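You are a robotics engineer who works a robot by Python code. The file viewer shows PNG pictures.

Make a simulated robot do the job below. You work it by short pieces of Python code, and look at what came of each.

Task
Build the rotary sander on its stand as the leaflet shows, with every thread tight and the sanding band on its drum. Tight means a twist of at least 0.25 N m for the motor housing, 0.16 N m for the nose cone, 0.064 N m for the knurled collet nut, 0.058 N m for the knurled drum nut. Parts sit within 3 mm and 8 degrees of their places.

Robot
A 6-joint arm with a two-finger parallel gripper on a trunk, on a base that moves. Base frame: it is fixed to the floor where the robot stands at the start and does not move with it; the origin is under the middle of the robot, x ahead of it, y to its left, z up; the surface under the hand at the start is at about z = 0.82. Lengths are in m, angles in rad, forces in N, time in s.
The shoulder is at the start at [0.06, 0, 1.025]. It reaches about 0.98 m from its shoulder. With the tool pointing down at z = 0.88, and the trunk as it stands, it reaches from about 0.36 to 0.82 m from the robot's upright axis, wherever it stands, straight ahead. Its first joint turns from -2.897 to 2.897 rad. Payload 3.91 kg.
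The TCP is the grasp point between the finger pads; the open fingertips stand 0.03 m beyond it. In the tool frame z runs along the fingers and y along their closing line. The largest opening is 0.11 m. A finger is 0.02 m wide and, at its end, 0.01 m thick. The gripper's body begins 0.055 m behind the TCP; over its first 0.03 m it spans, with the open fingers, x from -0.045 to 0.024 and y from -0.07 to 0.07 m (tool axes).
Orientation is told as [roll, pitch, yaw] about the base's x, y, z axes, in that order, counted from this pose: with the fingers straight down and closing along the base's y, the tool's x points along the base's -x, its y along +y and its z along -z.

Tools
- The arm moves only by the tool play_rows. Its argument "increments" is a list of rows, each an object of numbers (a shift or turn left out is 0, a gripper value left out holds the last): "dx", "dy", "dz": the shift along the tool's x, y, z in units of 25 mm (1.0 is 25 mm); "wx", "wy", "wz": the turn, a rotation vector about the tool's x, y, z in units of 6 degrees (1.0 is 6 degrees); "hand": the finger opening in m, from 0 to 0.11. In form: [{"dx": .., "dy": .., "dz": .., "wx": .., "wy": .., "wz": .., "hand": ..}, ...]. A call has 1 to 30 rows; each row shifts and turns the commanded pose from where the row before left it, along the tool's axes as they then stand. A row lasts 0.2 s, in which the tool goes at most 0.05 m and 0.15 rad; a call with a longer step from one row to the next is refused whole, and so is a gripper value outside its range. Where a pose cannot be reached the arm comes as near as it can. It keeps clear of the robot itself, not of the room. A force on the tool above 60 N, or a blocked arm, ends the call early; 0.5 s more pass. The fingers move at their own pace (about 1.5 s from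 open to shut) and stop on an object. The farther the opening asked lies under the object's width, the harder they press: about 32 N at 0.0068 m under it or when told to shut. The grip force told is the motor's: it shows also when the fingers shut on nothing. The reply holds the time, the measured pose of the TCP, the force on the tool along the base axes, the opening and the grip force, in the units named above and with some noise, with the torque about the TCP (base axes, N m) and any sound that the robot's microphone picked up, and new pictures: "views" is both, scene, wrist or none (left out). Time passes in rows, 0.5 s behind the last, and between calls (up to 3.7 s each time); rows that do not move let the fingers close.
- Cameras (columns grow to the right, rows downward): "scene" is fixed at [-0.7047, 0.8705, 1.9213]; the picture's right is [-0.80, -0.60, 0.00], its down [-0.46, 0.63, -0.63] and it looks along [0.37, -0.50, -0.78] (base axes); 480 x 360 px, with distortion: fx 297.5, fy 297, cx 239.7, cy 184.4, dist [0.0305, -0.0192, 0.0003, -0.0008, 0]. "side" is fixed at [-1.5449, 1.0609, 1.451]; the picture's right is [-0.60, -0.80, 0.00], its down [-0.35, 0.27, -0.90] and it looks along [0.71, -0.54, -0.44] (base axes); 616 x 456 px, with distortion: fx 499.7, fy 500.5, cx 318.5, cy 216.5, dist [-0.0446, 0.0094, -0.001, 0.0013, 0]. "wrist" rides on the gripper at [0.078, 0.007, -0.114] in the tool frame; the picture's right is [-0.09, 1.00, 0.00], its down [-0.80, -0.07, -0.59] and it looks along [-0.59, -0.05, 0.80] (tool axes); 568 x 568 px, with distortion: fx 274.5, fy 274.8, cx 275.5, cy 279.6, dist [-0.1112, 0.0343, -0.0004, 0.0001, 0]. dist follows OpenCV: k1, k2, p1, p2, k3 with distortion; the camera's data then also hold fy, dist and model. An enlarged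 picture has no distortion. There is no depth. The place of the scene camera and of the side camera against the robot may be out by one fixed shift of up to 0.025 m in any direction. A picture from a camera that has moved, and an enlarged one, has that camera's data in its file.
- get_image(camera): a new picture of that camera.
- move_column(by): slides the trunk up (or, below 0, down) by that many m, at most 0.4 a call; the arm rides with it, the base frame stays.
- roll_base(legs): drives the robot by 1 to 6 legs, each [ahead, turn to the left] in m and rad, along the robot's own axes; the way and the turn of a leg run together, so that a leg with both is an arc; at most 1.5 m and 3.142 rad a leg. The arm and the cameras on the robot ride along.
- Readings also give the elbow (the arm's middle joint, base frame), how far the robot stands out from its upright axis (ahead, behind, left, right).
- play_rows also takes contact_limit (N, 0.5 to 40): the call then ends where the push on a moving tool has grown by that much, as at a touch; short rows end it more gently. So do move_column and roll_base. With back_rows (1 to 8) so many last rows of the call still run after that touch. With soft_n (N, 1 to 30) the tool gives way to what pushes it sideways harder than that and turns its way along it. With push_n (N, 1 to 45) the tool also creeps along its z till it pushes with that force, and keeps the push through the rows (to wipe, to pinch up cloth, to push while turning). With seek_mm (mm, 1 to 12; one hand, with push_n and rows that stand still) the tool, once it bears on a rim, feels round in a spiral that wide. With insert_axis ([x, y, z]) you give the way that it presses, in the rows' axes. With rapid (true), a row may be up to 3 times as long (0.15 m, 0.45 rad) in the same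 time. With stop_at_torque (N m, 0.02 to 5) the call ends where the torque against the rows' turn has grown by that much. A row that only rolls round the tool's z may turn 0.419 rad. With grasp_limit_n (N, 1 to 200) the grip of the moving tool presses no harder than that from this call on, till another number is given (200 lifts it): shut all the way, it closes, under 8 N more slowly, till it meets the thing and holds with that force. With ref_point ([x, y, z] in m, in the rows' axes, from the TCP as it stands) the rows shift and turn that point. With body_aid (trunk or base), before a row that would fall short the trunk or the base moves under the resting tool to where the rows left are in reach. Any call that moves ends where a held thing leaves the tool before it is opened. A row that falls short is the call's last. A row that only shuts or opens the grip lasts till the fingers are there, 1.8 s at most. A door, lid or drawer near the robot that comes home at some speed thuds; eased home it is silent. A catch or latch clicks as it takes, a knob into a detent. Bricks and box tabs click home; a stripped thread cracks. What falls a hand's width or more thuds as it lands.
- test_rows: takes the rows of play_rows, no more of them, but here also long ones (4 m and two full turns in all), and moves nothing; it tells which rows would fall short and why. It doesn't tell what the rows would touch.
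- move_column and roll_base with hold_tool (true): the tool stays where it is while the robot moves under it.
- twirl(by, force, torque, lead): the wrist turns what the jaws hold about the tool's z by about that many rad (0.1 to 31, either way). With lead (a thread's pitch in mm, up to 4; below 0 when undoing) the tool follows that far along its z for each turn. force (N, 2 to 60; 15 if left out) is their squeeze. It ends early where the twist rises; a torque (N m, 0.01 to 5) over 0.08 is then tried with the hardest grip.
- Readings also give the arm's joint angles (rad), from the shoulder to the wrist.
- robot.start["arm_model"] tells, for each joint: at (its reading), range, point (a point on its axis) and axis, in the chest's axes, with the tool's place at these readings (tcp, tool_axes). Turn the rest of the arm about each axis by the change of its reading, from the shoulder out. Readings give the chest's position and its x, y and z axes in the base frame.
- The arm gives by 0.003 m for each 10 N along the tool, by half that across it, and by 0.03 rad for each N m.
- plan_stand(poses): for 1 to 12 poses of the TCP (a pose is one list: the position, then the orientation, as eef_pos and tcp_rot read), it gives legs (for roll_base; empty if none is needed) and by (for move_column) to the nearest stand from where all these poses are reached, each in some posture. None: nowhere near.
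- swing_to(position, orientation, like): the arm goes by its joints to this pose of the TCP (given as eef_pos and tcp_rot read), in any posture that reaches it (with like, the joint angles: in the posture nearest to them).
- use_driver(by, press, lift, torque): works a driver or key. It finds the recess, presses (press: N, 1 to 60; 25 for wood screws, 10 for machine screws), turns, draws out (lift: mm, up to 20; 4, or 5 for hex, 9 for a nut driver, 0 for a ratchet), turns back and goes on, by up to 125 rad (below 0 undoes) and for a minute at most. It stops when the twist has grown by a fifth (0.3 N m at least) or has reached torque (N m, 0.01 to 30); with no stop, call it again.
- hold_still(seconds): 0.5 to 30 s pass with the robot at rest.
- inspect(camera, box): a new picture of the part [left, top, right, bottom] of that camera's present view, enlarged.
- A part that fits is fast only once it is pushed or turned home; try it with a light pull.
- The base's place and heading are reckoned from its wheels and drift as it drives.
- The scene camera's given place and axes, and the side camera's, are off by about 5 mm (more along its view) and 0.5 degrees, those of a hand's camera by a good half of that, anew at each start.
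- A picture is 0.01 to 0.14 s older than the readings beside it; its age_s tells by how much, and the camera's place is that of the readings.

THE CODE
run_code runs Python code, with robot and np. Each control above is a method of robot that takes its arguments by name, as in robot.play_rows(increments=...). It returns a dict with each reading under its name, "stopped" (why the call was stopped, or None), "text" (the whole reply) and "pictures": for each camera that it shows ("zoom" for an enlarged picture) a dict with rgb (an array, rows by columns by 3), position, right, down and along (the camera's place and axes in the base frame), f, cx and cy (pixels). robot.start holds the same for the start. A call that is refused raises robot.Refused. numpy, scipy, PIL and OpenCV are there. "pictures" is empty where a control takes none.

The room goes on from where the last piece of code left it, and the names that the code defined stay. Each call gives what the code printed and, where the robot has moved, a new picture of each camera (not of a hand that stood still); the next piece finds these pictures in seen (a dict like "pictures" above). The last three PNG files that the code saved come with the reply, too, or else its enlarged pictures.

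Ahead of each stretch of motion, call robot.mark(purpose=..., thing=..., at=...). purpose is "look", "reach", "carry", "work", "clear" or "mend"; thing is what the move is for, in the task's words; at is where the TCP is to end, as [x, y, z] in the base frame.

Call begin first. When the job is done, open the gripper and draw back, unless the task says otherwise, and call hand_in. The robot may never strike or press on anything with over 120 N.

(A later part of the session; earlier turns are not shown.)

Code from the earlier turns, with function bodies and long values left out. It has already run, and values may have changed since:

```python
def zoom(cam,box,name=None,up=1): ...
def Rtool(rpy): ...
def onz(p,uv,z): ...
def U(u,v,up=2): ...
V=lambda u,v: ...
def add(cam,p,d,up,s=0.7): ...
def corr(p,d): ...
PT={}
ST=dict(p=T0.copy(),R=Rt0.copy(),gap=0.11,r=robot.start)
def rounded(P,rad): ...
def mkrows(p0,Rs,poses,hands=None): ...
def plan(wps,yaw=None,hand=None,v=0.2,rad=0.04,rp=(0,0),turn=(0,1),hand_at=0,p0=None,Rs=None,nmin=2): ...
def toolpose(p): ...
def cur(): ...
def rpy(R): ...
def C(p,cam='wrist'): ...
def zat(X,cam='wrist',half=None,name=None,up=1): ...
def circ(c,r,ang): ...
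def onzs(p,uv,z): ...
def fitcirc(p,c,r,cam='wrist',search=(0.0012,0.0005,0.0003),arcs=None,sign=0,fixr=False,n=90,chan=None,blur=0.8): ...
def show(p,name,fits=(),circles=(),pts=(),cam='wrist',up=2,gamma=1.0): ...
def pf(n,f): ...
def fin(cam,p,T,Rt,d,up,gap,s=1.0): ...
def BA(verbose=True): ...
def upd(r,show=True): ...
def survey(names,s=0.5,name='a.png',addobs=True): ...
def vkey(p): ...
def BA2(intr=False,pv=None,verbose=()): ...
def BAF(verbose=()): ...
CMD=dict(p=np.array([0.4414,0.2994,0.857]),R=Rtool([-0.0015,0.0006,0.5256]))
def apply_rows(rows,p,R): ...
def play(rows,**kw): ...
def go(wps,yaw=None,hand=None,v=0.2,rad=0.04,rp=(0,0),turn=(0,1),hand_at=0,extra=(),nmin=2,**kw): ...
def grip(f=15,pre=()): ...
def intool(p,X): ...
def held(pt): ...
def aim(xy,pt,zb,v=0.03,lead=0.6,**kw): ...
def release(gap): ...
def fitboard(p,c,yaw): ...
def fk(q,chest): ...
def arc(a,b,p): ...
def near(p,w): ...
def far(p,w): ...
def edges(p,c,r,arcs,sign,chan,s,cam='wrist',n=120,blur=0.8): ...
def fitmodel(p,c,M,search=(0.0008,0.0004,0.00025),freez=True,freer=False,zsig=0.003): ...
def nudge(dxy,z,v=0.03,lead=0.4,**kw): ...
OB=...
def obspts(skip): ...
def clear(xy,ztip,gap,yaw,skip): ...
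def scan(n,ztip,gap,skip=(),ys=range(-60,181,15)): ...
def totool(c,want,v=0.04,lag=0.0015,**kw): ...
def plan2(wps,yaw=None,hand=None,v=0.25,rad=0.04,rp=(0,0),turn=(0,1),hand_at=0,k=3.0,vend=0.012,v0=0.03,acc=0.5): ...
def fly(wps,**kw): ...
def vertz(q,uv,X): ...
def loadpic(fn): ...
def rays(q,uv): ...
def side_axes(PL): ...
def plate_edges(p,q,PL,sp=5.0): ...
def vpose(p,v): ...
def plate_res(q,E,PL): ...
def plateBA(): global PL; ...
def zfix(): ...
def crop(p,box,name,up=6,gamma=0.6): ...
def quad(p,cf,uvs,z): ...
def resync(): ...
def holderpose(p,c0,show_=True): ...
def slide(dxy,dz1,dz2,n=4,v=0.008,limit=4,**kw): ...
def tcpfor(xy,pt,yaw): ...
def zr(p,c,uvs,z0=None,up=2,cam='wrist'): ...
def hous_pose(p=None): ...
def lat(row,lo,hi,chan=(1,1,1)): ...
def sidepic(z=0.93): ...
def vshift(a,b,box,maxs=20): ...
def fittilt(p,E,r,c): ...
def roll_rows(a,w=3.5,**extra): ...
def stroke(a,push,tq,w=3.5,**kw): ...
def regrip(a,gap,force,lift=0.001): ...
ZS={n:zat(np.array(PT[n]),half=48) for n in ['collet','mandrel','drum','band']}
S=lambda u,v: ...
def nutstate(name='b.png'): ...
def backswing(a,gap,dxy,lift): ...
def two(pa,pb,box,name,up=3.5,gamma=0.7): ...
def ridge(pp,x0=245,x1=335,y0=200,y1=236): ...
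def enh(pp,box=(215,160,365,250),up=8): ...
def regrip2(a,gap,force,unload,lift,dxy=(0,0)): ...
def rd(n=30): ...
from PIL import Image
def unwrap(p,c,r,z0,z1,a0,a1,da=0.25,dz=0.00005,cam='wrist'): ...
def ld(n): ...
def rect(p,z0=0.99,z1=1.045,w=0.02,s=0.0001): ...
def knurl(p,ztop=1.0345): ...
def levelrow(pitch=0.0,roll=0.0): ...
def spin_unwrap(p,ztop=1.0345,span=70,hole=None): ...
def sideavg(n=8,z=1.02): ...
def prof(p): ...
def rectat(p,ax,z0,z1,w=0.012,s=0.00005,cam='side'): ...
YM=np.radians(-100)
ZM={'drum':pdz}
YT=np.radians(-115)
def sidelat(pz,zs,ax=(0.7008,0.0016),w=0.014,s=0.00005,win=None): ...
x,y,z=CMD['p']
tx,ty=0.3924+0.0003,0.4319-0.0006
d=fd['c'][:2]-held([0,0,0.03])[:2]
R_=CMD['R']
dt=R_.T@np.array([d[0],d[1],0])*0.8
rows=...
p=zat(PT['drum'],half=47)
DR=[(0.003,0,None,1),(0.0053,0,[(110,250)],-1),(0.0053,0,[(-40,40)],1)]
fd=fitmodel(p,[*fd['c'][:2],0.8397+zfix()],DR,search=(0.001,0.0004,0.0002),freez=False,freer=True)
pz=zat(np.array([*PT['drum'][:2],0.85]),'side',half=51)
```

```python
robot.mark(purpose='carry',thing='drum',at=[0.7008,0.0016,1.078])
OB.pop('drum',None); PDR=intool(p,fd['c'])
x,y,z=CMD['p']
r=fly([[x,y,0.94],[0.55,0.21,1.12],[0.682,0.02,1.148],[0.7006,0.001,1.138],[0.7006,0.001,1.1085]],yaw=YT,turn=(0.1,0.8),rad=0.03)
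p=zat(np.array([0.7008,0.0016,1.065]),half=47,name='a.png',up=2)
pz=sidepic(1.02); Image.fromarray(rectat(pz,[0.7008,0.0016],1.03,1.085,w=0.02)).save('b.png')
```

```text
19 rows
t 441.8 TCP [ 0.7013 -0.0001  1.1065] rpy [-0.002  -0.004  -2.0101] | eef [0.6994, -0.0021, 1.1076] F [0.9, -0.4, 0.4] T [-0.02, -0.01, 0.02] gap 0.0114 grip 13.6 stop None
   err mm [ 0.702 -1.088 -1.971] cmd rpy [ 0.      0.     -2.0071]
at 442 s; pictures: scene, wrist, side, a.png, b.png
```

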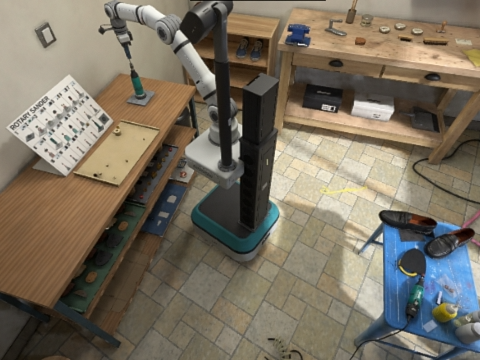

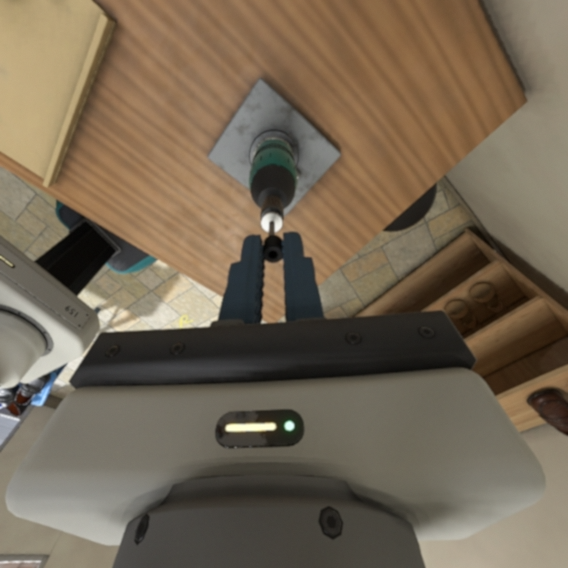

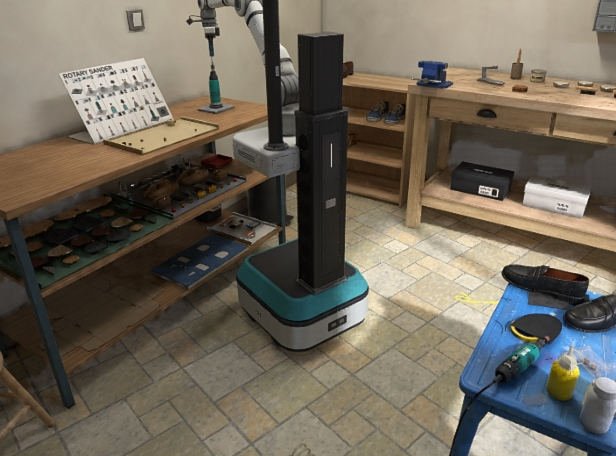

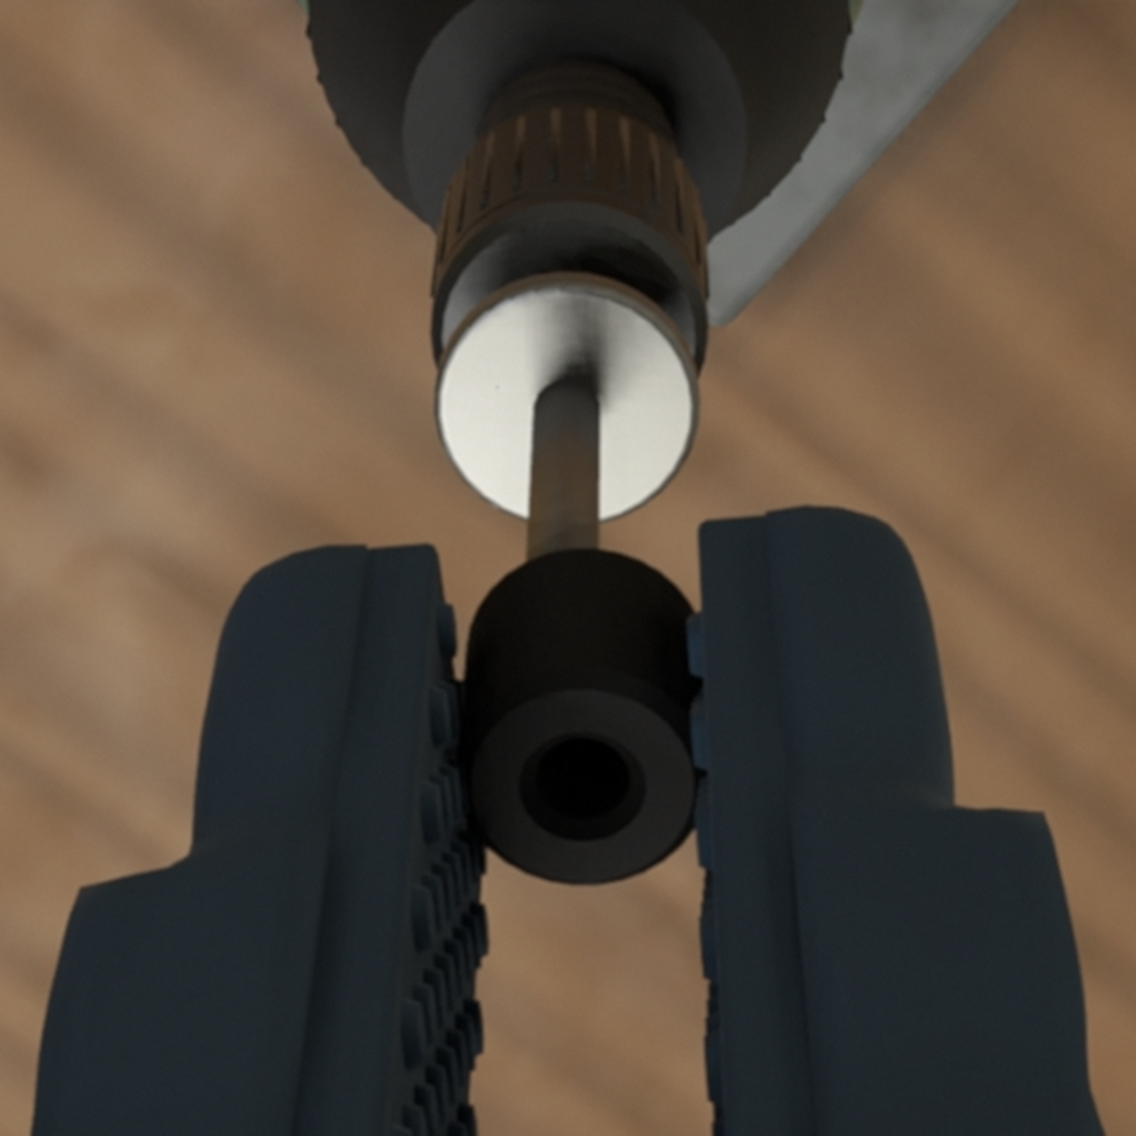

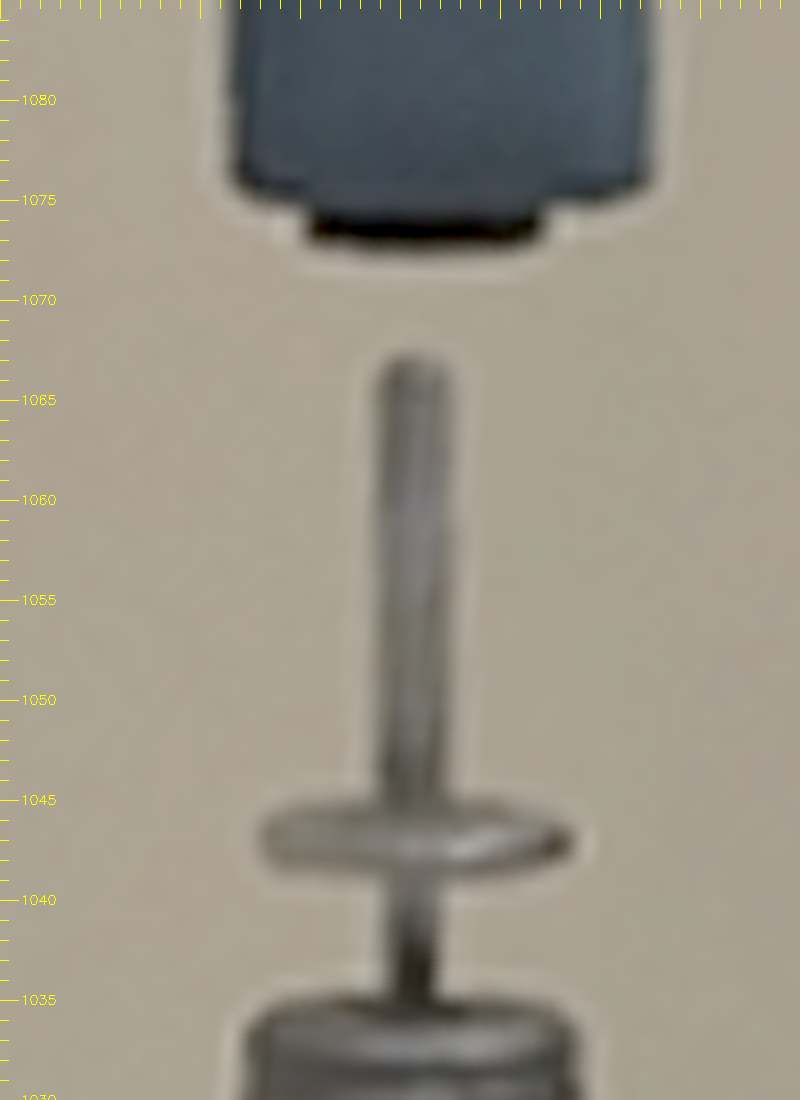

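```python
q=C(p)
FL=[(0.00733,0,[(25,150),(210,335)],-1)]
ffl=fitmodel(p,onz(q,U(567,408),1.0438+zfix()),FL,search=(0.001,0.0003,0.0002),freez=False)
fd=fitmodel(p,held(PDR),[(0.0061,-0.0127,[(125,235)],1),(0.0055,0,[(-40,40)],1)],search=(0.0008,0.0004,0.0002),freez=False)
print('flange-drum tool',1000*ST['R'].T@(ffl['c']-fd['c']),'base',1000*(ffl['c']-fd['c']))
sidelat(pz,[(1.0735,1.0742,0.0066),(1.060,1.065,0.002),(1.046,1.051,0.002)],w=0.012)
show(p,'a.png',fits=[ffl,fd],up=2,gamma=0.7);
```

```text
fit [0.7003 0.001  1.0435] tool [ 0.0008 -0.0012  0.0631] mad 0.021 frac [np.float64(0.9)] 
fit [0.7014 0.0002 1.0848] tool [ 0.0004 -0.      0.0217] mad 0.011 frac [np.float64(1.0), np.float64(0.04)] 
flange-drum tool [ 0.4312 -1.2186 41.3602] base [ -1.0649   0.7928 -41.3591]
side lateral (centre, width) mm [(np.float64(1.24), np.float64(12.11)), (np.float64(0.7), np.float64(3.86)), (np.float64(0.63), np.float64(3.68))] n [-0.4311 -0.9023]
at 442 s; pictures: a.png
```

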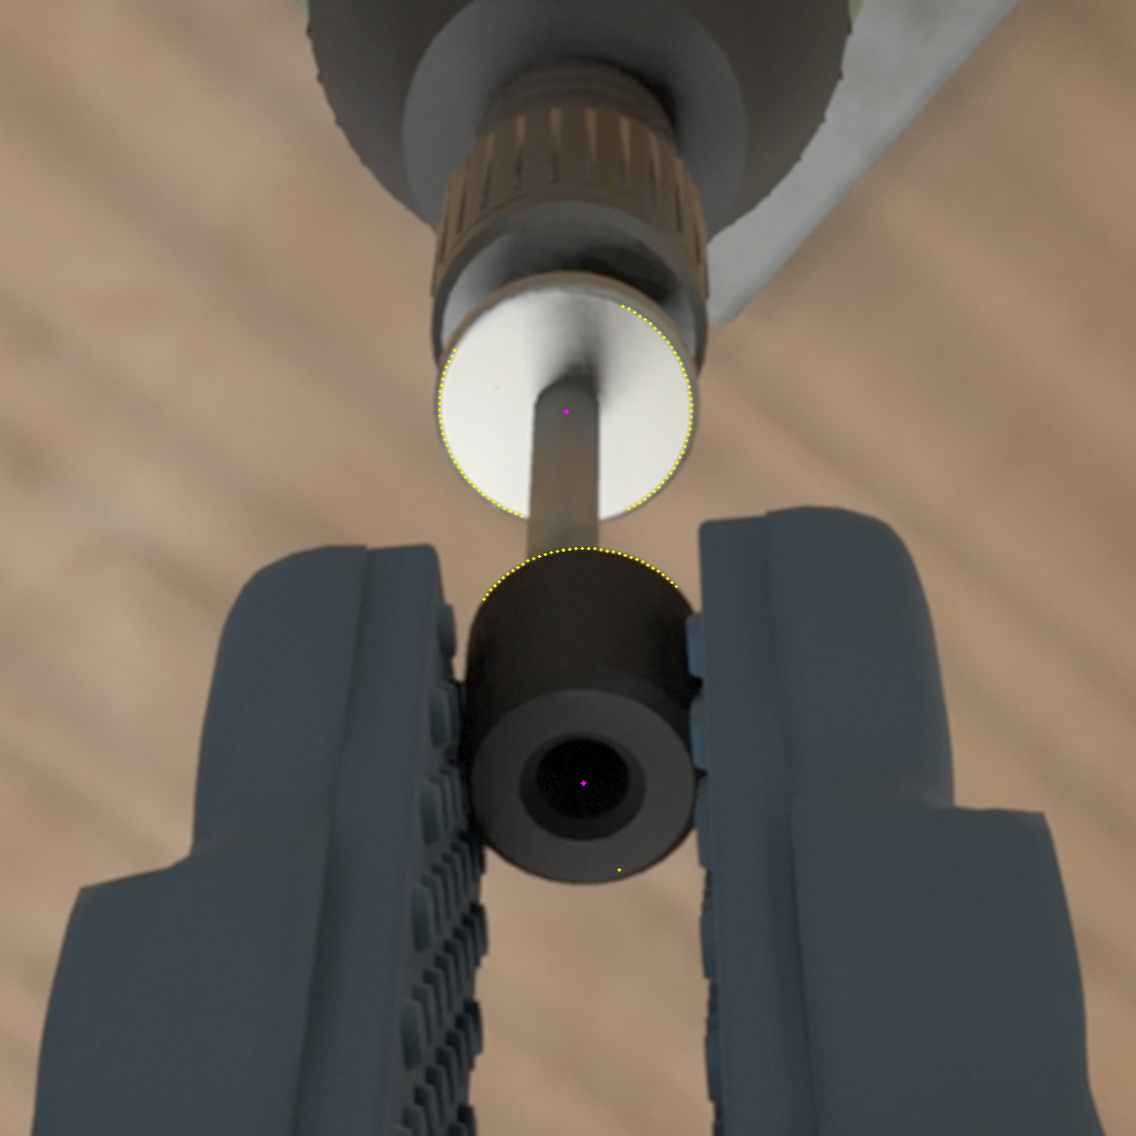

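```python
resync()
r=nudge((-0.0006,0.0008),CMD['p'][2]-0.031,v=0.024,lead=0.08,contact_limit=2.5,views='wrist')
p=zat(np.array([0.7008,0.0016,1.055]),half=47,name='a.png',up=2)
pz=sidepic(1.02); Image.fromarray(rectat(pz,[0.7008,0.0016],1.02,1.075,w=0.02)).save('b.png')
```

```text
t 444.2 TCP [0.6985 0.0011 1.077 ] rpy [-0.0028 -0.004  -2.0086] | eef [0.6991, -0.0002, 1.0787] F [0.2, -0.7, 0.7] T [-0.02, 0.0, 0.02] gap 0.0114 grip 12.4 stop stopped in row 9: the force on the tool changed by as much as was asked; the commanded pose now lies on the row's line, as far along as the tool got
  >> stopped in row 9: the force on the tool changed by as much as was asked; the commanded pose now lies on the row's line, as far along as the tool got
   err mm [-1.487  -0.6996  0.    ] cmd rpy [ 0.      0.     -2.0071]
at 444 s; pictures: scene, wrist, side, a.png, b.png
```

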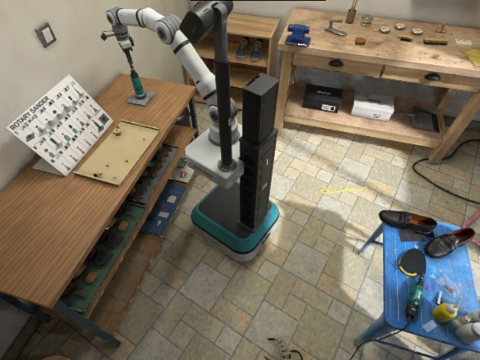

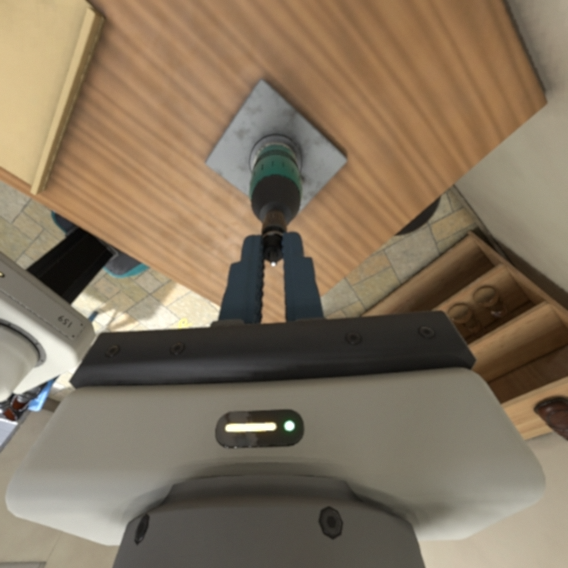

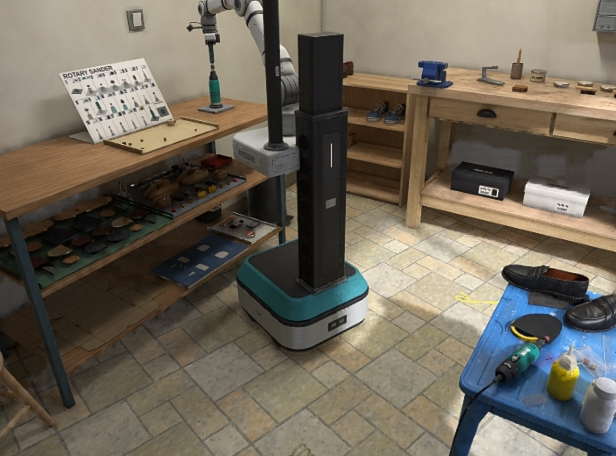

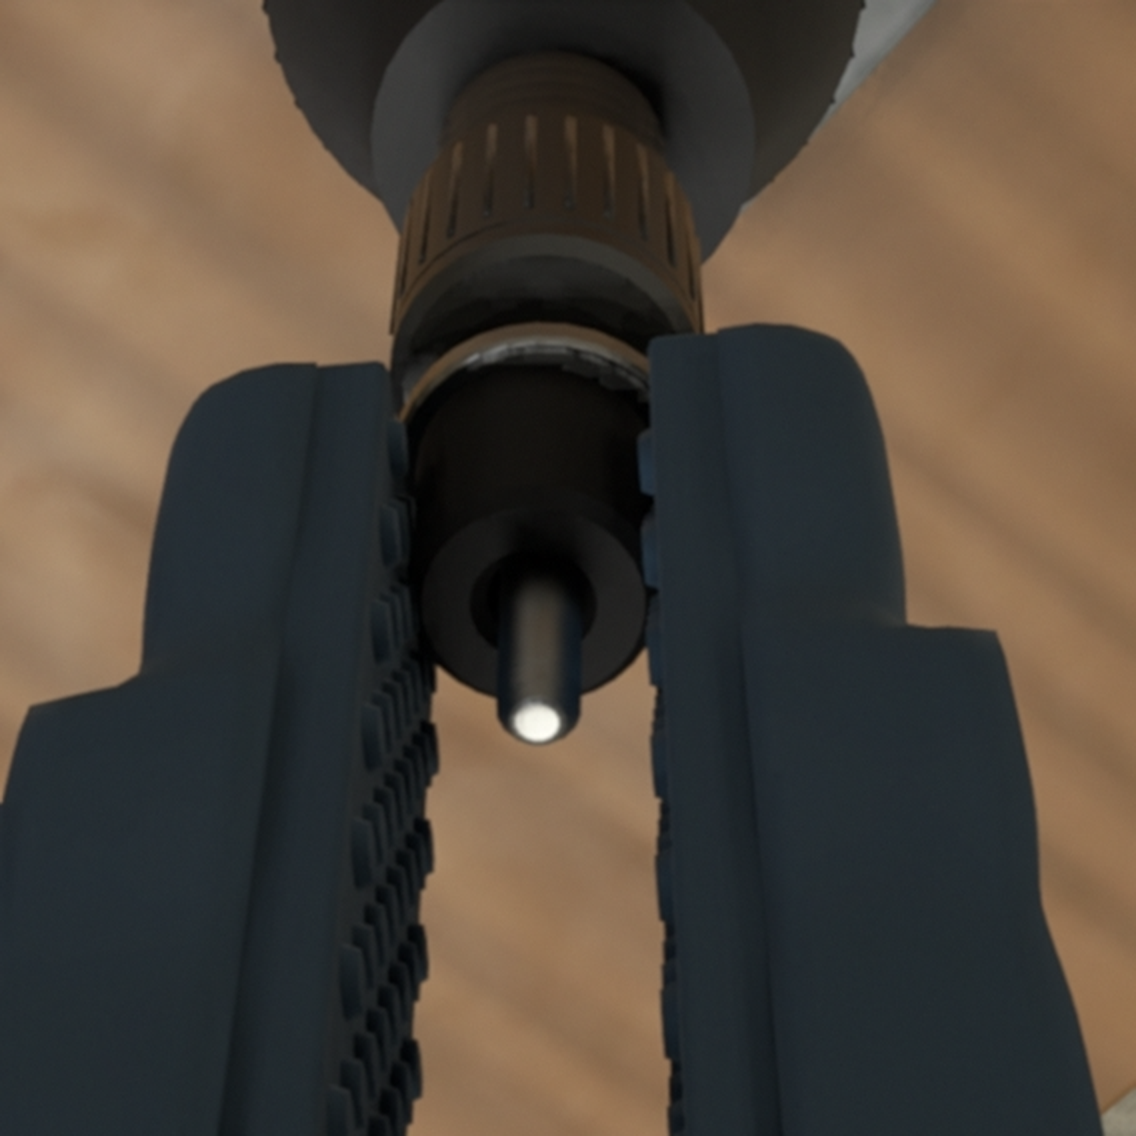

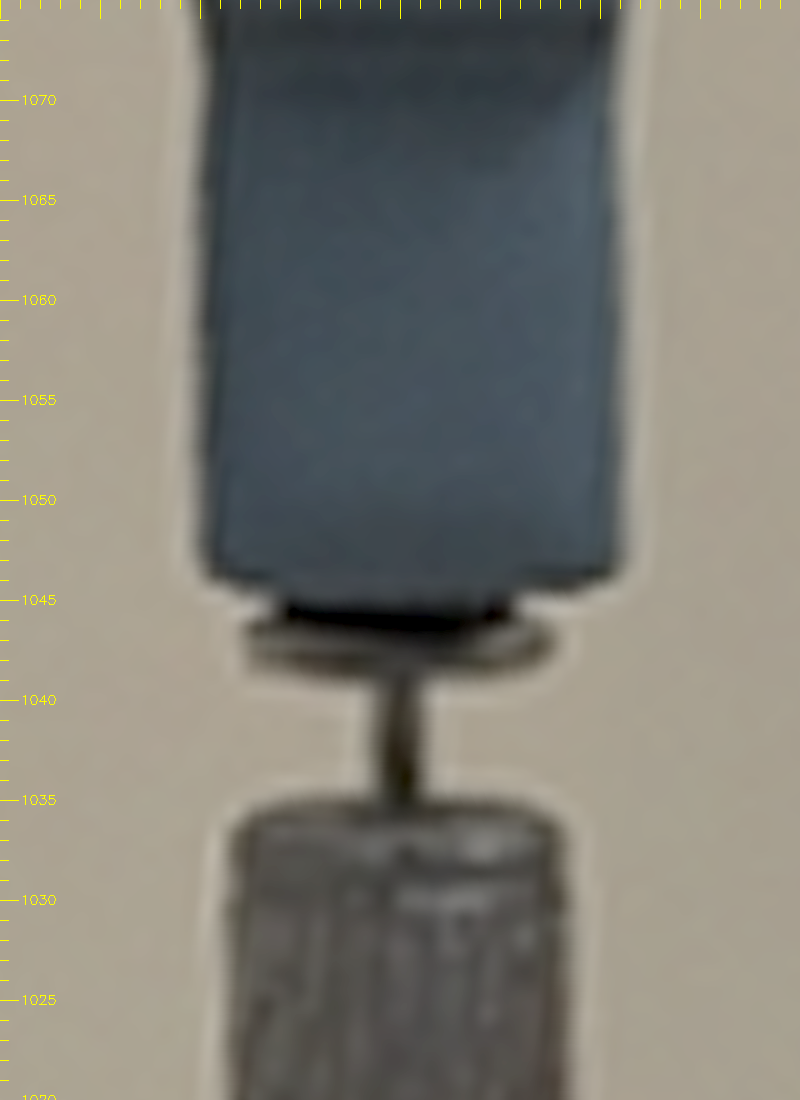

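```python
scan('band',0.8315,0.021,ys=range(-130,91,10))
pb_=ZS['band']; pb_=pb_[0] if isinstance(pb_,(list,tuple)) else pb_
BD=[(0.0075,0,[(-60,60)],1),(0.0065,0,None,0)]
fb=fitmodel(pb_,PT['band'],BD,search=(0.0008,0.0004,0.0002),freez=False,freer=True); show(pb_,'a.png',fits=[fb],gamma=0.7,up=2);
pz=zat(np.array([*PT['band'][:2],0.83]),'scene',half=40,name='b.png',up=2)
```

```text
band -130:0wallL -120:0wallL -110:0wallL -100:0wallL -90:0wallL -80:2wallL -70:2pegB -60:0pegB -50:0pegB -40:0pegB -30:0pegB -20:0pegB -10:0pegB 0:0pegB 10:0pegB 20:0pegB 30:0wallL 40:0wallL 50:0wallL 60:0wallL 70:0wallL 80:0wallL 90:0wallL
fit [0.3989 0.5526 0.8397] tool [0.0048 0.0569 0.0547] mad 0.061 frac [np.float64(0.52), np.float64(0.41)] ('d', array([15.0773, 13.5741]))
at 444 s; pictures: a.png, b.png
```

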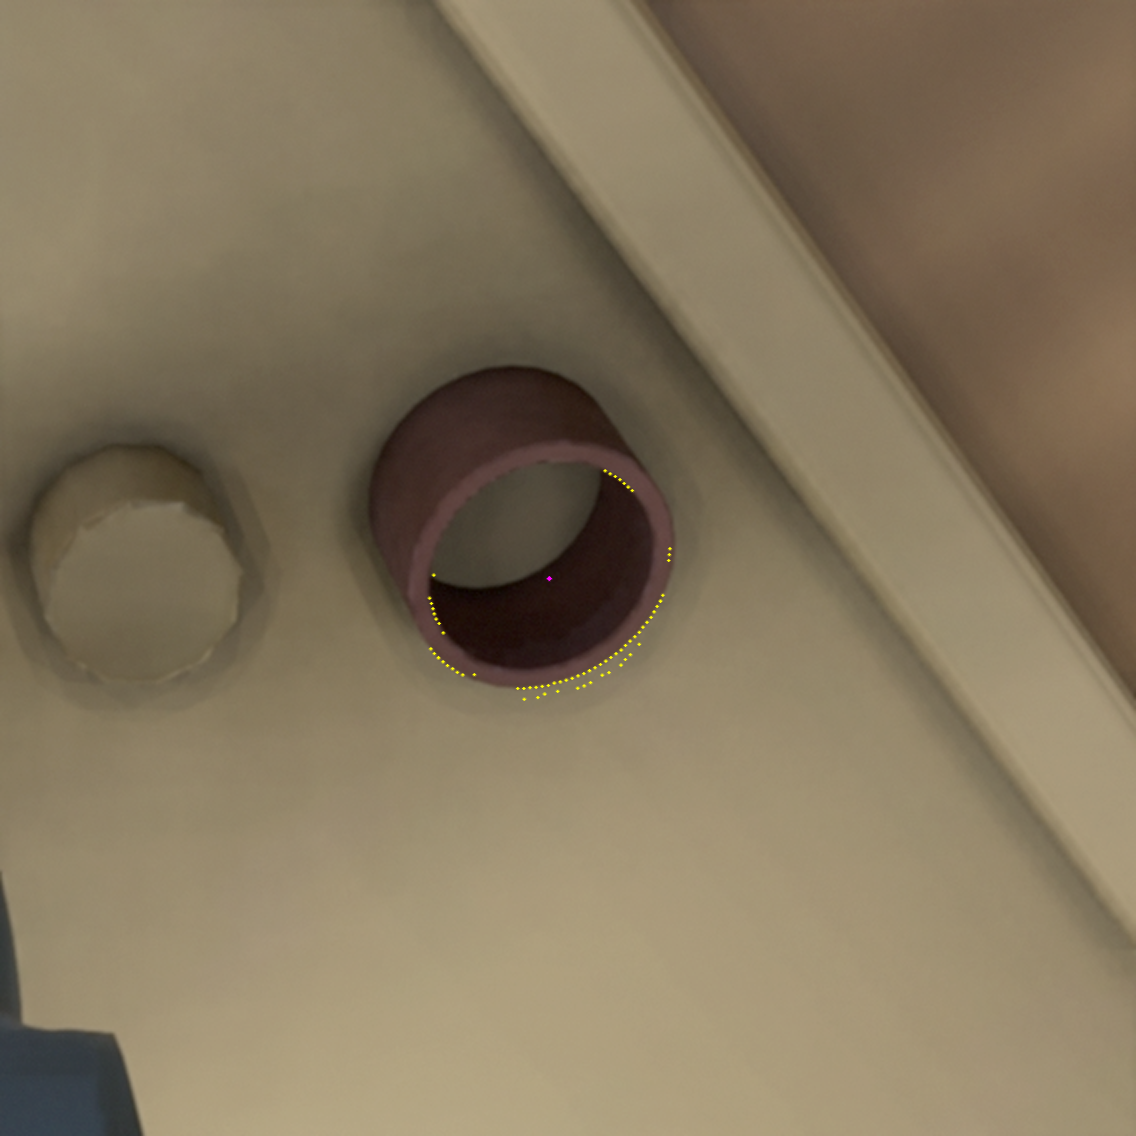

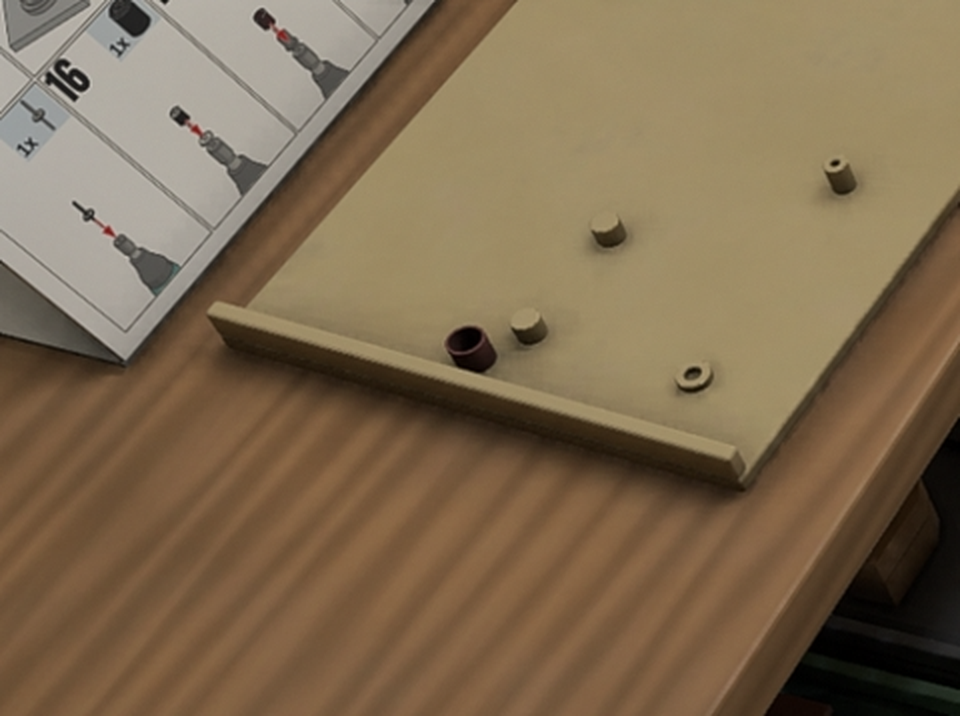

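```python
q=C(pb_)
bc=onz(q,U(541,563),0.8397); print('band',bc)
fb=fitmodel(pb_,bc,[(0.0075,0,[(-70,70)],1),(0.0065,0,[(-80,80)],1)],search=(0.0005,0.0003,0.0002),freez=False,freer=True); bc=fb['c']
W=np.array([onz(q,U(u,v),0.8405) for u,v in ((435,0),(785,470),(1135,935))]); print(W)
dw=(W[2]-W[0])[:2]; dw/=np.linalg.norm(dw); nw=np.array([-dw[1],dw[0]]); print('wall heading',np.degrees(np.arctan2(dw[1],dw[0])),'distance',(W[1]-bc)[:2]@nw)
pg=onz(q,U(143,592),0.836); print('peg',pg,'r',np.linalg.norm(onz(q,U(243,585),0.836)-pg),pg-bc)
def room(yaw,xo,gap):
    R=Rtool([0,0,yaw])[:2,:2]; c=bc[:2]+R@[xo,0]; out=[]
    cor=np.array([[sx*0.0102,sy*(gap/2+t)] for sx in(-1,1) for sy in(-1,1) for t in(0,0.0106)])@R.T+c
    s=np.sign((W[1]-bc)[:2]@nw); dwall=(s*((W[1,:2]-cor)@nw)).min()
    l=R.T@(pg[:2]-c); dp=np.hypot(max(0,abs(l[0])-0.0102),max(0,gap/2-abs(l[1]),abs(l[1])-gap/2-0.0106))-0.0058
    return round(dwall*1000,1),round(dp*1000,1)
for y in (-85,-80,-76,-72,-68): print(y,[room(np.radians(y),xo,0.020) for xo in(-0.002,-0.001,0,0.001)])
show(pb_,'a.png',fits=[fb],gamma=0.7,up=2,pts=list(W)+[pg]);
```

```text
band [0.3978 0.5524 0.8397]
fit [0.3981 0.5523 0.8397] tool [0.0056 0.0563 0.0547] mad 0.015 frac [np.float64(1.0), np.float64(0.96)] ('d', array([15.3041, 12.9477]))
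[[0.3646 0.5553 0.8405]
 [0.3977 0.5664 0.8405]
 [0.4373 0.5798 0.8405]]
wall heading 18.59872440745538 distance 0.01343002968407423
peg [0.3915 0.5306 0.836 ] r 0.0059669910733245405 [-0.0065 -0.0217 -0.0037]
-85 [(np.float64(0.6), np.float64(3.2)), (np.float64(-0.4), np.float64(4.2)), (np.float64(-1.3), np.float64(5.2)), (np.float64(-2.3), np.float64(6.2))]
-80 [(np.float64(2.2), np.float64(2.2)), (np.float64(1.3), np.float64(3.2)), (np.float64(0.3), np.float64(4.2)), (np.float64(-0.7), np.float64(5.2))]
-76 [(np.float64(3.6), np.float64(1.5)), (np.float64(2.6), np.float64(2.5)), (np.float64(1.6), np.float64(3.5)), (np.float64(0.6), np.float64(4.5))]
-72 [(np.float64(5.0), np.float64(0.6)), (np.float64(4.0), np.float64(1.6)), (np.float64(3.0), np.float64(2.6)), (np.float64(2.0), np.float64(3.6))]
-68 [(np.float64(4.0), np.float64(-0.3)), (np.float64(3.0), np.float64(0.7)), (np.float64(2.0), np.float64(1.7)), (np.float64(1.0), np.float64(2.7))]
at 444 s; pictures: a.png
```

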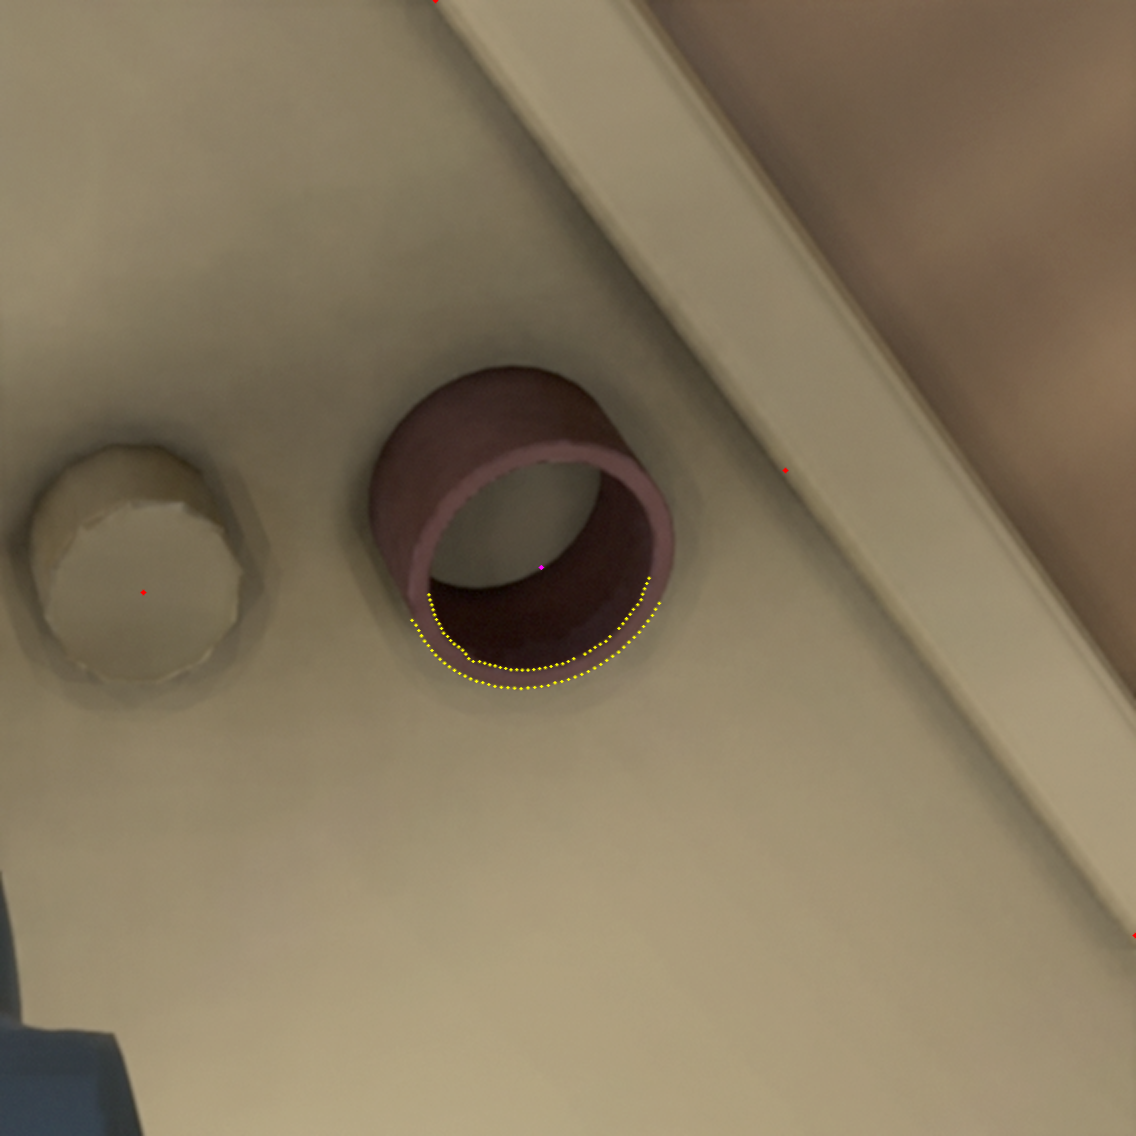

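```python
robot.mark(purpose='clear',thing='drum',at=[0.7008,0.0016,1.115])
r=play([dict(hand=0.0205)])
robot.mark(purpose='reach',thing='sanding band',at=[0.398,0.552,0.8625])
YB=np.radians(-72)
x,y,z=CMD['p']; tx,ty=0.3975,0.5512
r=fly([[x,y,1.128],[0.53,0.25,1.07],[tx+0.004,ty-0.02,0.935],[tx,ty,0.91],[tx,ty,0.8735]],yaw=YB,turn=(0.1,0.8),rad=0.03)
p=zat(bc,half=47)
BD=[(0.00765,0,[(-70,70)],1),(0.00647,0,[(-80,80)],1),(0.00765,-0.0127,[(125,235)],1)]
fb=fitmodel(p,[*bc[:2],0.8397+zfix()],BD,search=(0.0022,0.0005,0.0002),freez=False)
show(p,'a.png',fits=[fb],gamma=0.7,up=2);
pz=sidepic(1.02); Image.fromarray(rectat(pz,[0.7008,0.0016],1.02,1.07,w=0.02)).save('b.png')
sidelat(pz,[(1.060,1.065,0.002),(1.047,1.053,0.0061),(1.020,1.028,0.0085),(1.006,1.011,0.007),(0.997,1.001,0.0122)],w=0.017)
```

```text
t 444.8 TCP [0.6987 0.0011 1.0767] rpy [-0.0031 -0.0042 -2.0087] | eef [0.6993, -0.0001, 1.0783] F [0.2, -0.8, -0.6] T [0.02, -0.01, 0.02] gap 0.0203 grip 0.1 stop None
  >> mean force: [-0.11, 0.11, 0.62]
   err mm [-1.3308 -0.7111 -0.3778] cmd rpy [ 0.      0.     -2.0071]
20 rows
t 449.2 TCP [0.3983 0.5538 0.8777] rpy [-0.0029  0.0004 -1.2648] | eef [0.3985, 0.5509, 0.8767] F [-0.7, -0.5, 0.3] T [0.0, -0.01, 0.01] gap 0.0203 grip 0.0 stop None
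   err mm [0.8096 2.599  4.1866] cmd rpy [ 0.      0.     -1.2566]
fit [0.3983 0.5532 0.8404] tool [-0.0006 -0.0001  0.0373] mad 0.028 frac [np.float64(0.85), np.float64(0.59), np.float64(0.95)] 
side lateral (centre, width) mm [(np.float64(0.02), np.float64(3.02)), (np.float64(0.32), np.float64(12.19)), (np.float64(0.42), np.float64(17.26)), (np.float64(0.42), np.float64(13.81)), (np.float64(-0.1), np.float64(24.86))] n [-0.4311 -0.9023]
at 449 s; pictures: scene, wrist, side, a.png, b.png
```

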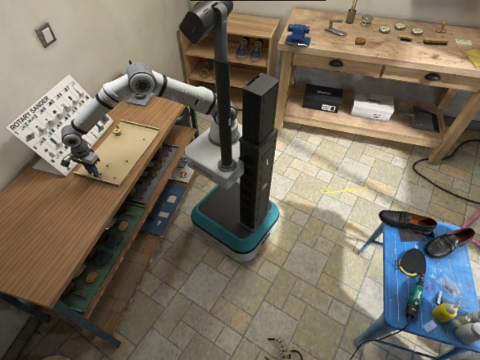

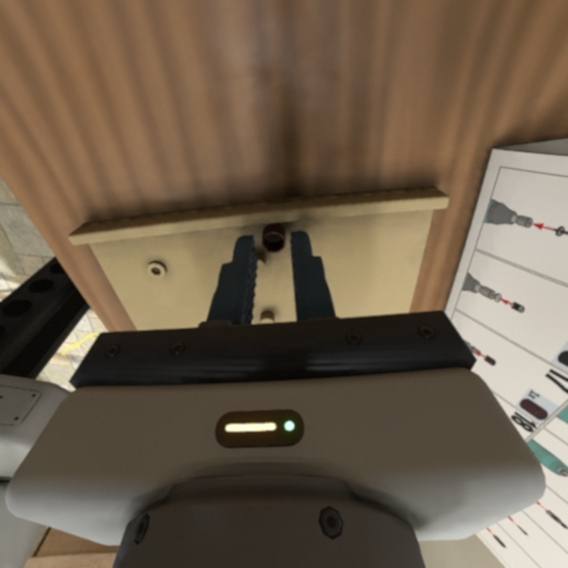

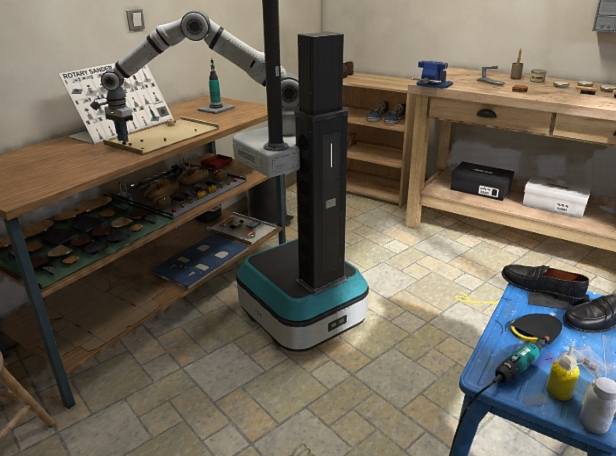

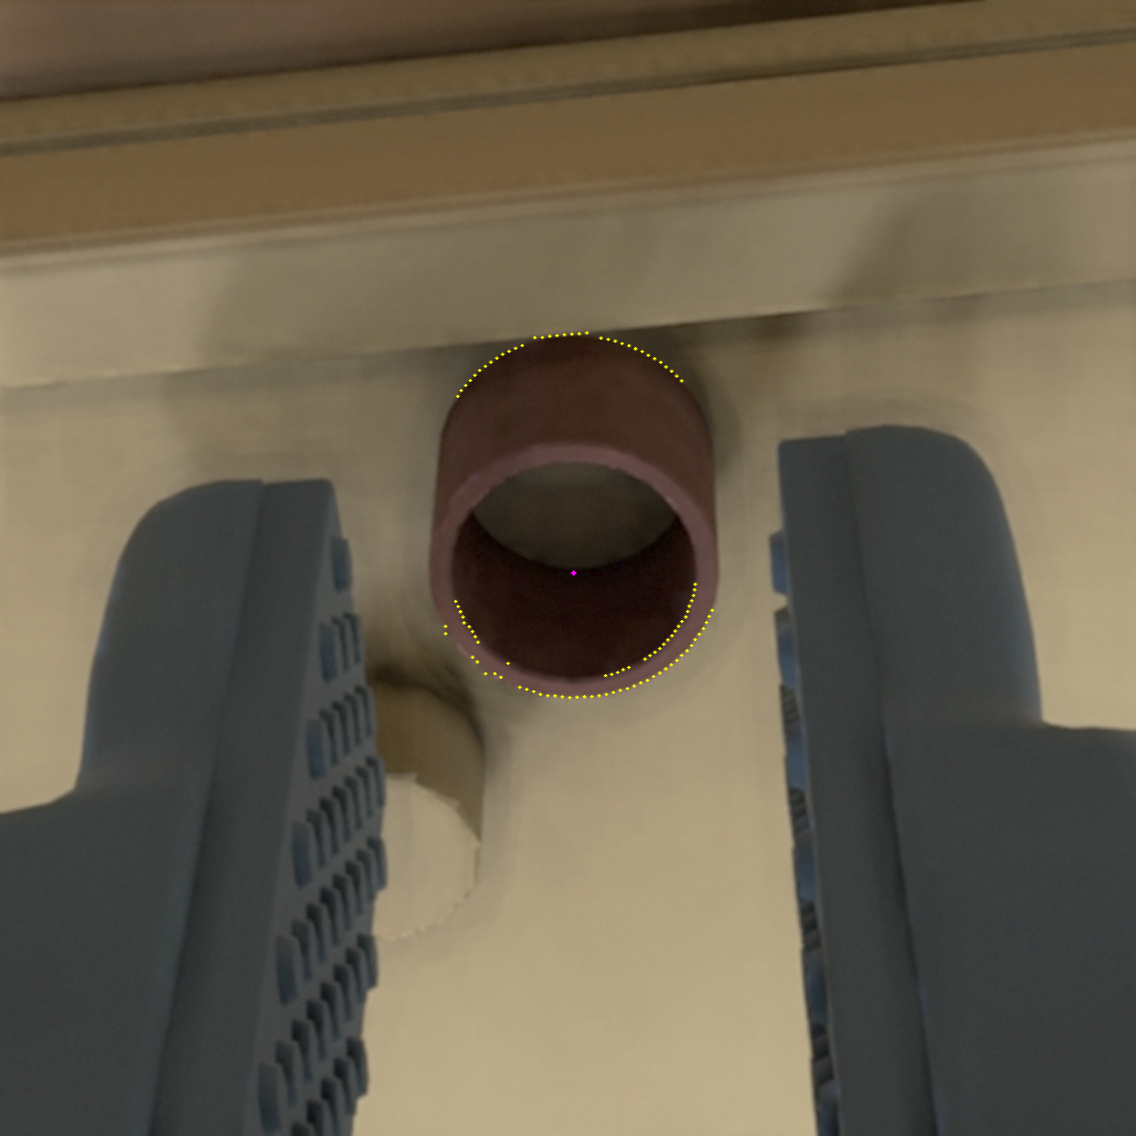

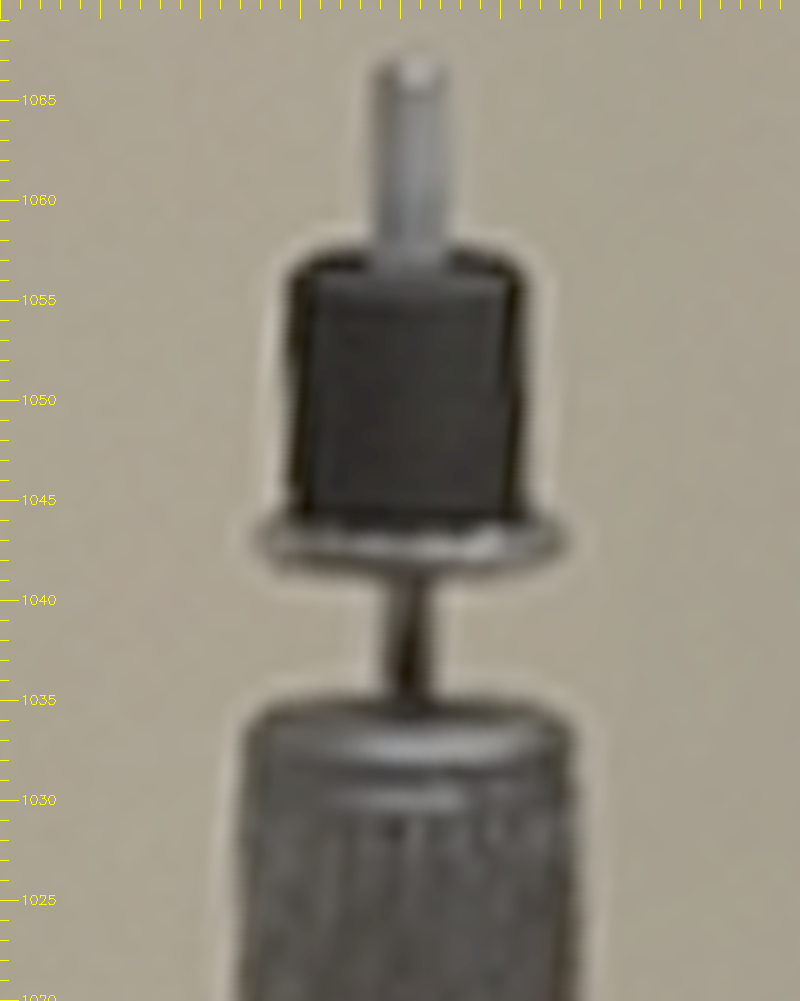

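```python
pl=zoom('wrist',[450,185,568,303]); pl2=zoom('wrist',[445,250,545,350]); ZM['l15']=pl; ZM['l16']=pl2
Image.fromarray(np.hstack([pl['rgb'],pl2['rgb']])).resize((1704,852),Image.LANCZOS).save('b.png')
r=nudge((0.0001,-0.0003),CMD['p'][2]-0.0148,v=0.025,contact_limit=3)
if not r['stopped']:
    r=play([dict(hand=0.0)],grasp_limit_n=10,views='wrist')
p=zat(bc,half=47)
BD2=[(0.00765,0,[(-40,40)],1),(0.00647,0,[(-60,60)],1),(0.00765,-0.0127,[(145,215)],1)]
fb=fitmodel(p,[*fb['c'][:2],0.8397+zfix()],BD2,search=(0.0015,0.0005,0.0002),freez=False)
show(p,'a.png',fits=[fb],gamma=0.7,up=2);
```

```text
t 450.4 TCP [0.3985 0.552  0.8619] rpy [-0.0016 -0.0014 -1.2656] | eef [0.3986, 0.5515, 0.8616] F [0.5, 0.2, 1.1] T [0.01, -0.02, -0.03] gap 0.0203 grip 0.0 stop None
   err mm [0.9473 1.1281 3.2217] cmd rpy [ 0.      0.     -1.2566]
t 451.4 TCP [0.3983 0.5526 0.8608] rpy [-0.0035  0.0005 -1.2601] | eef [0.3987, 0.5516, 0.8612] F [-0.8, -0.4, 0.1] T [0.03, -0.03, -0.01] gap 0.0147 grip 9.2 stop None
  >> mean force: [-0.12, 0.08, 0.2]
   err mm [0.6945 1.6574 2.0893] cmd rpy [ 0.      0.     -1.2566]
fit [0.3983 0.5522 0.8397] tool [-0.0003  0.      0.0211] mad 0.015 frac [np.float64(0.93), np.float64(0.59), np.float64(0.75)]
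at 451 s; pictures: scene, wrist, side, b.png, a.png
```

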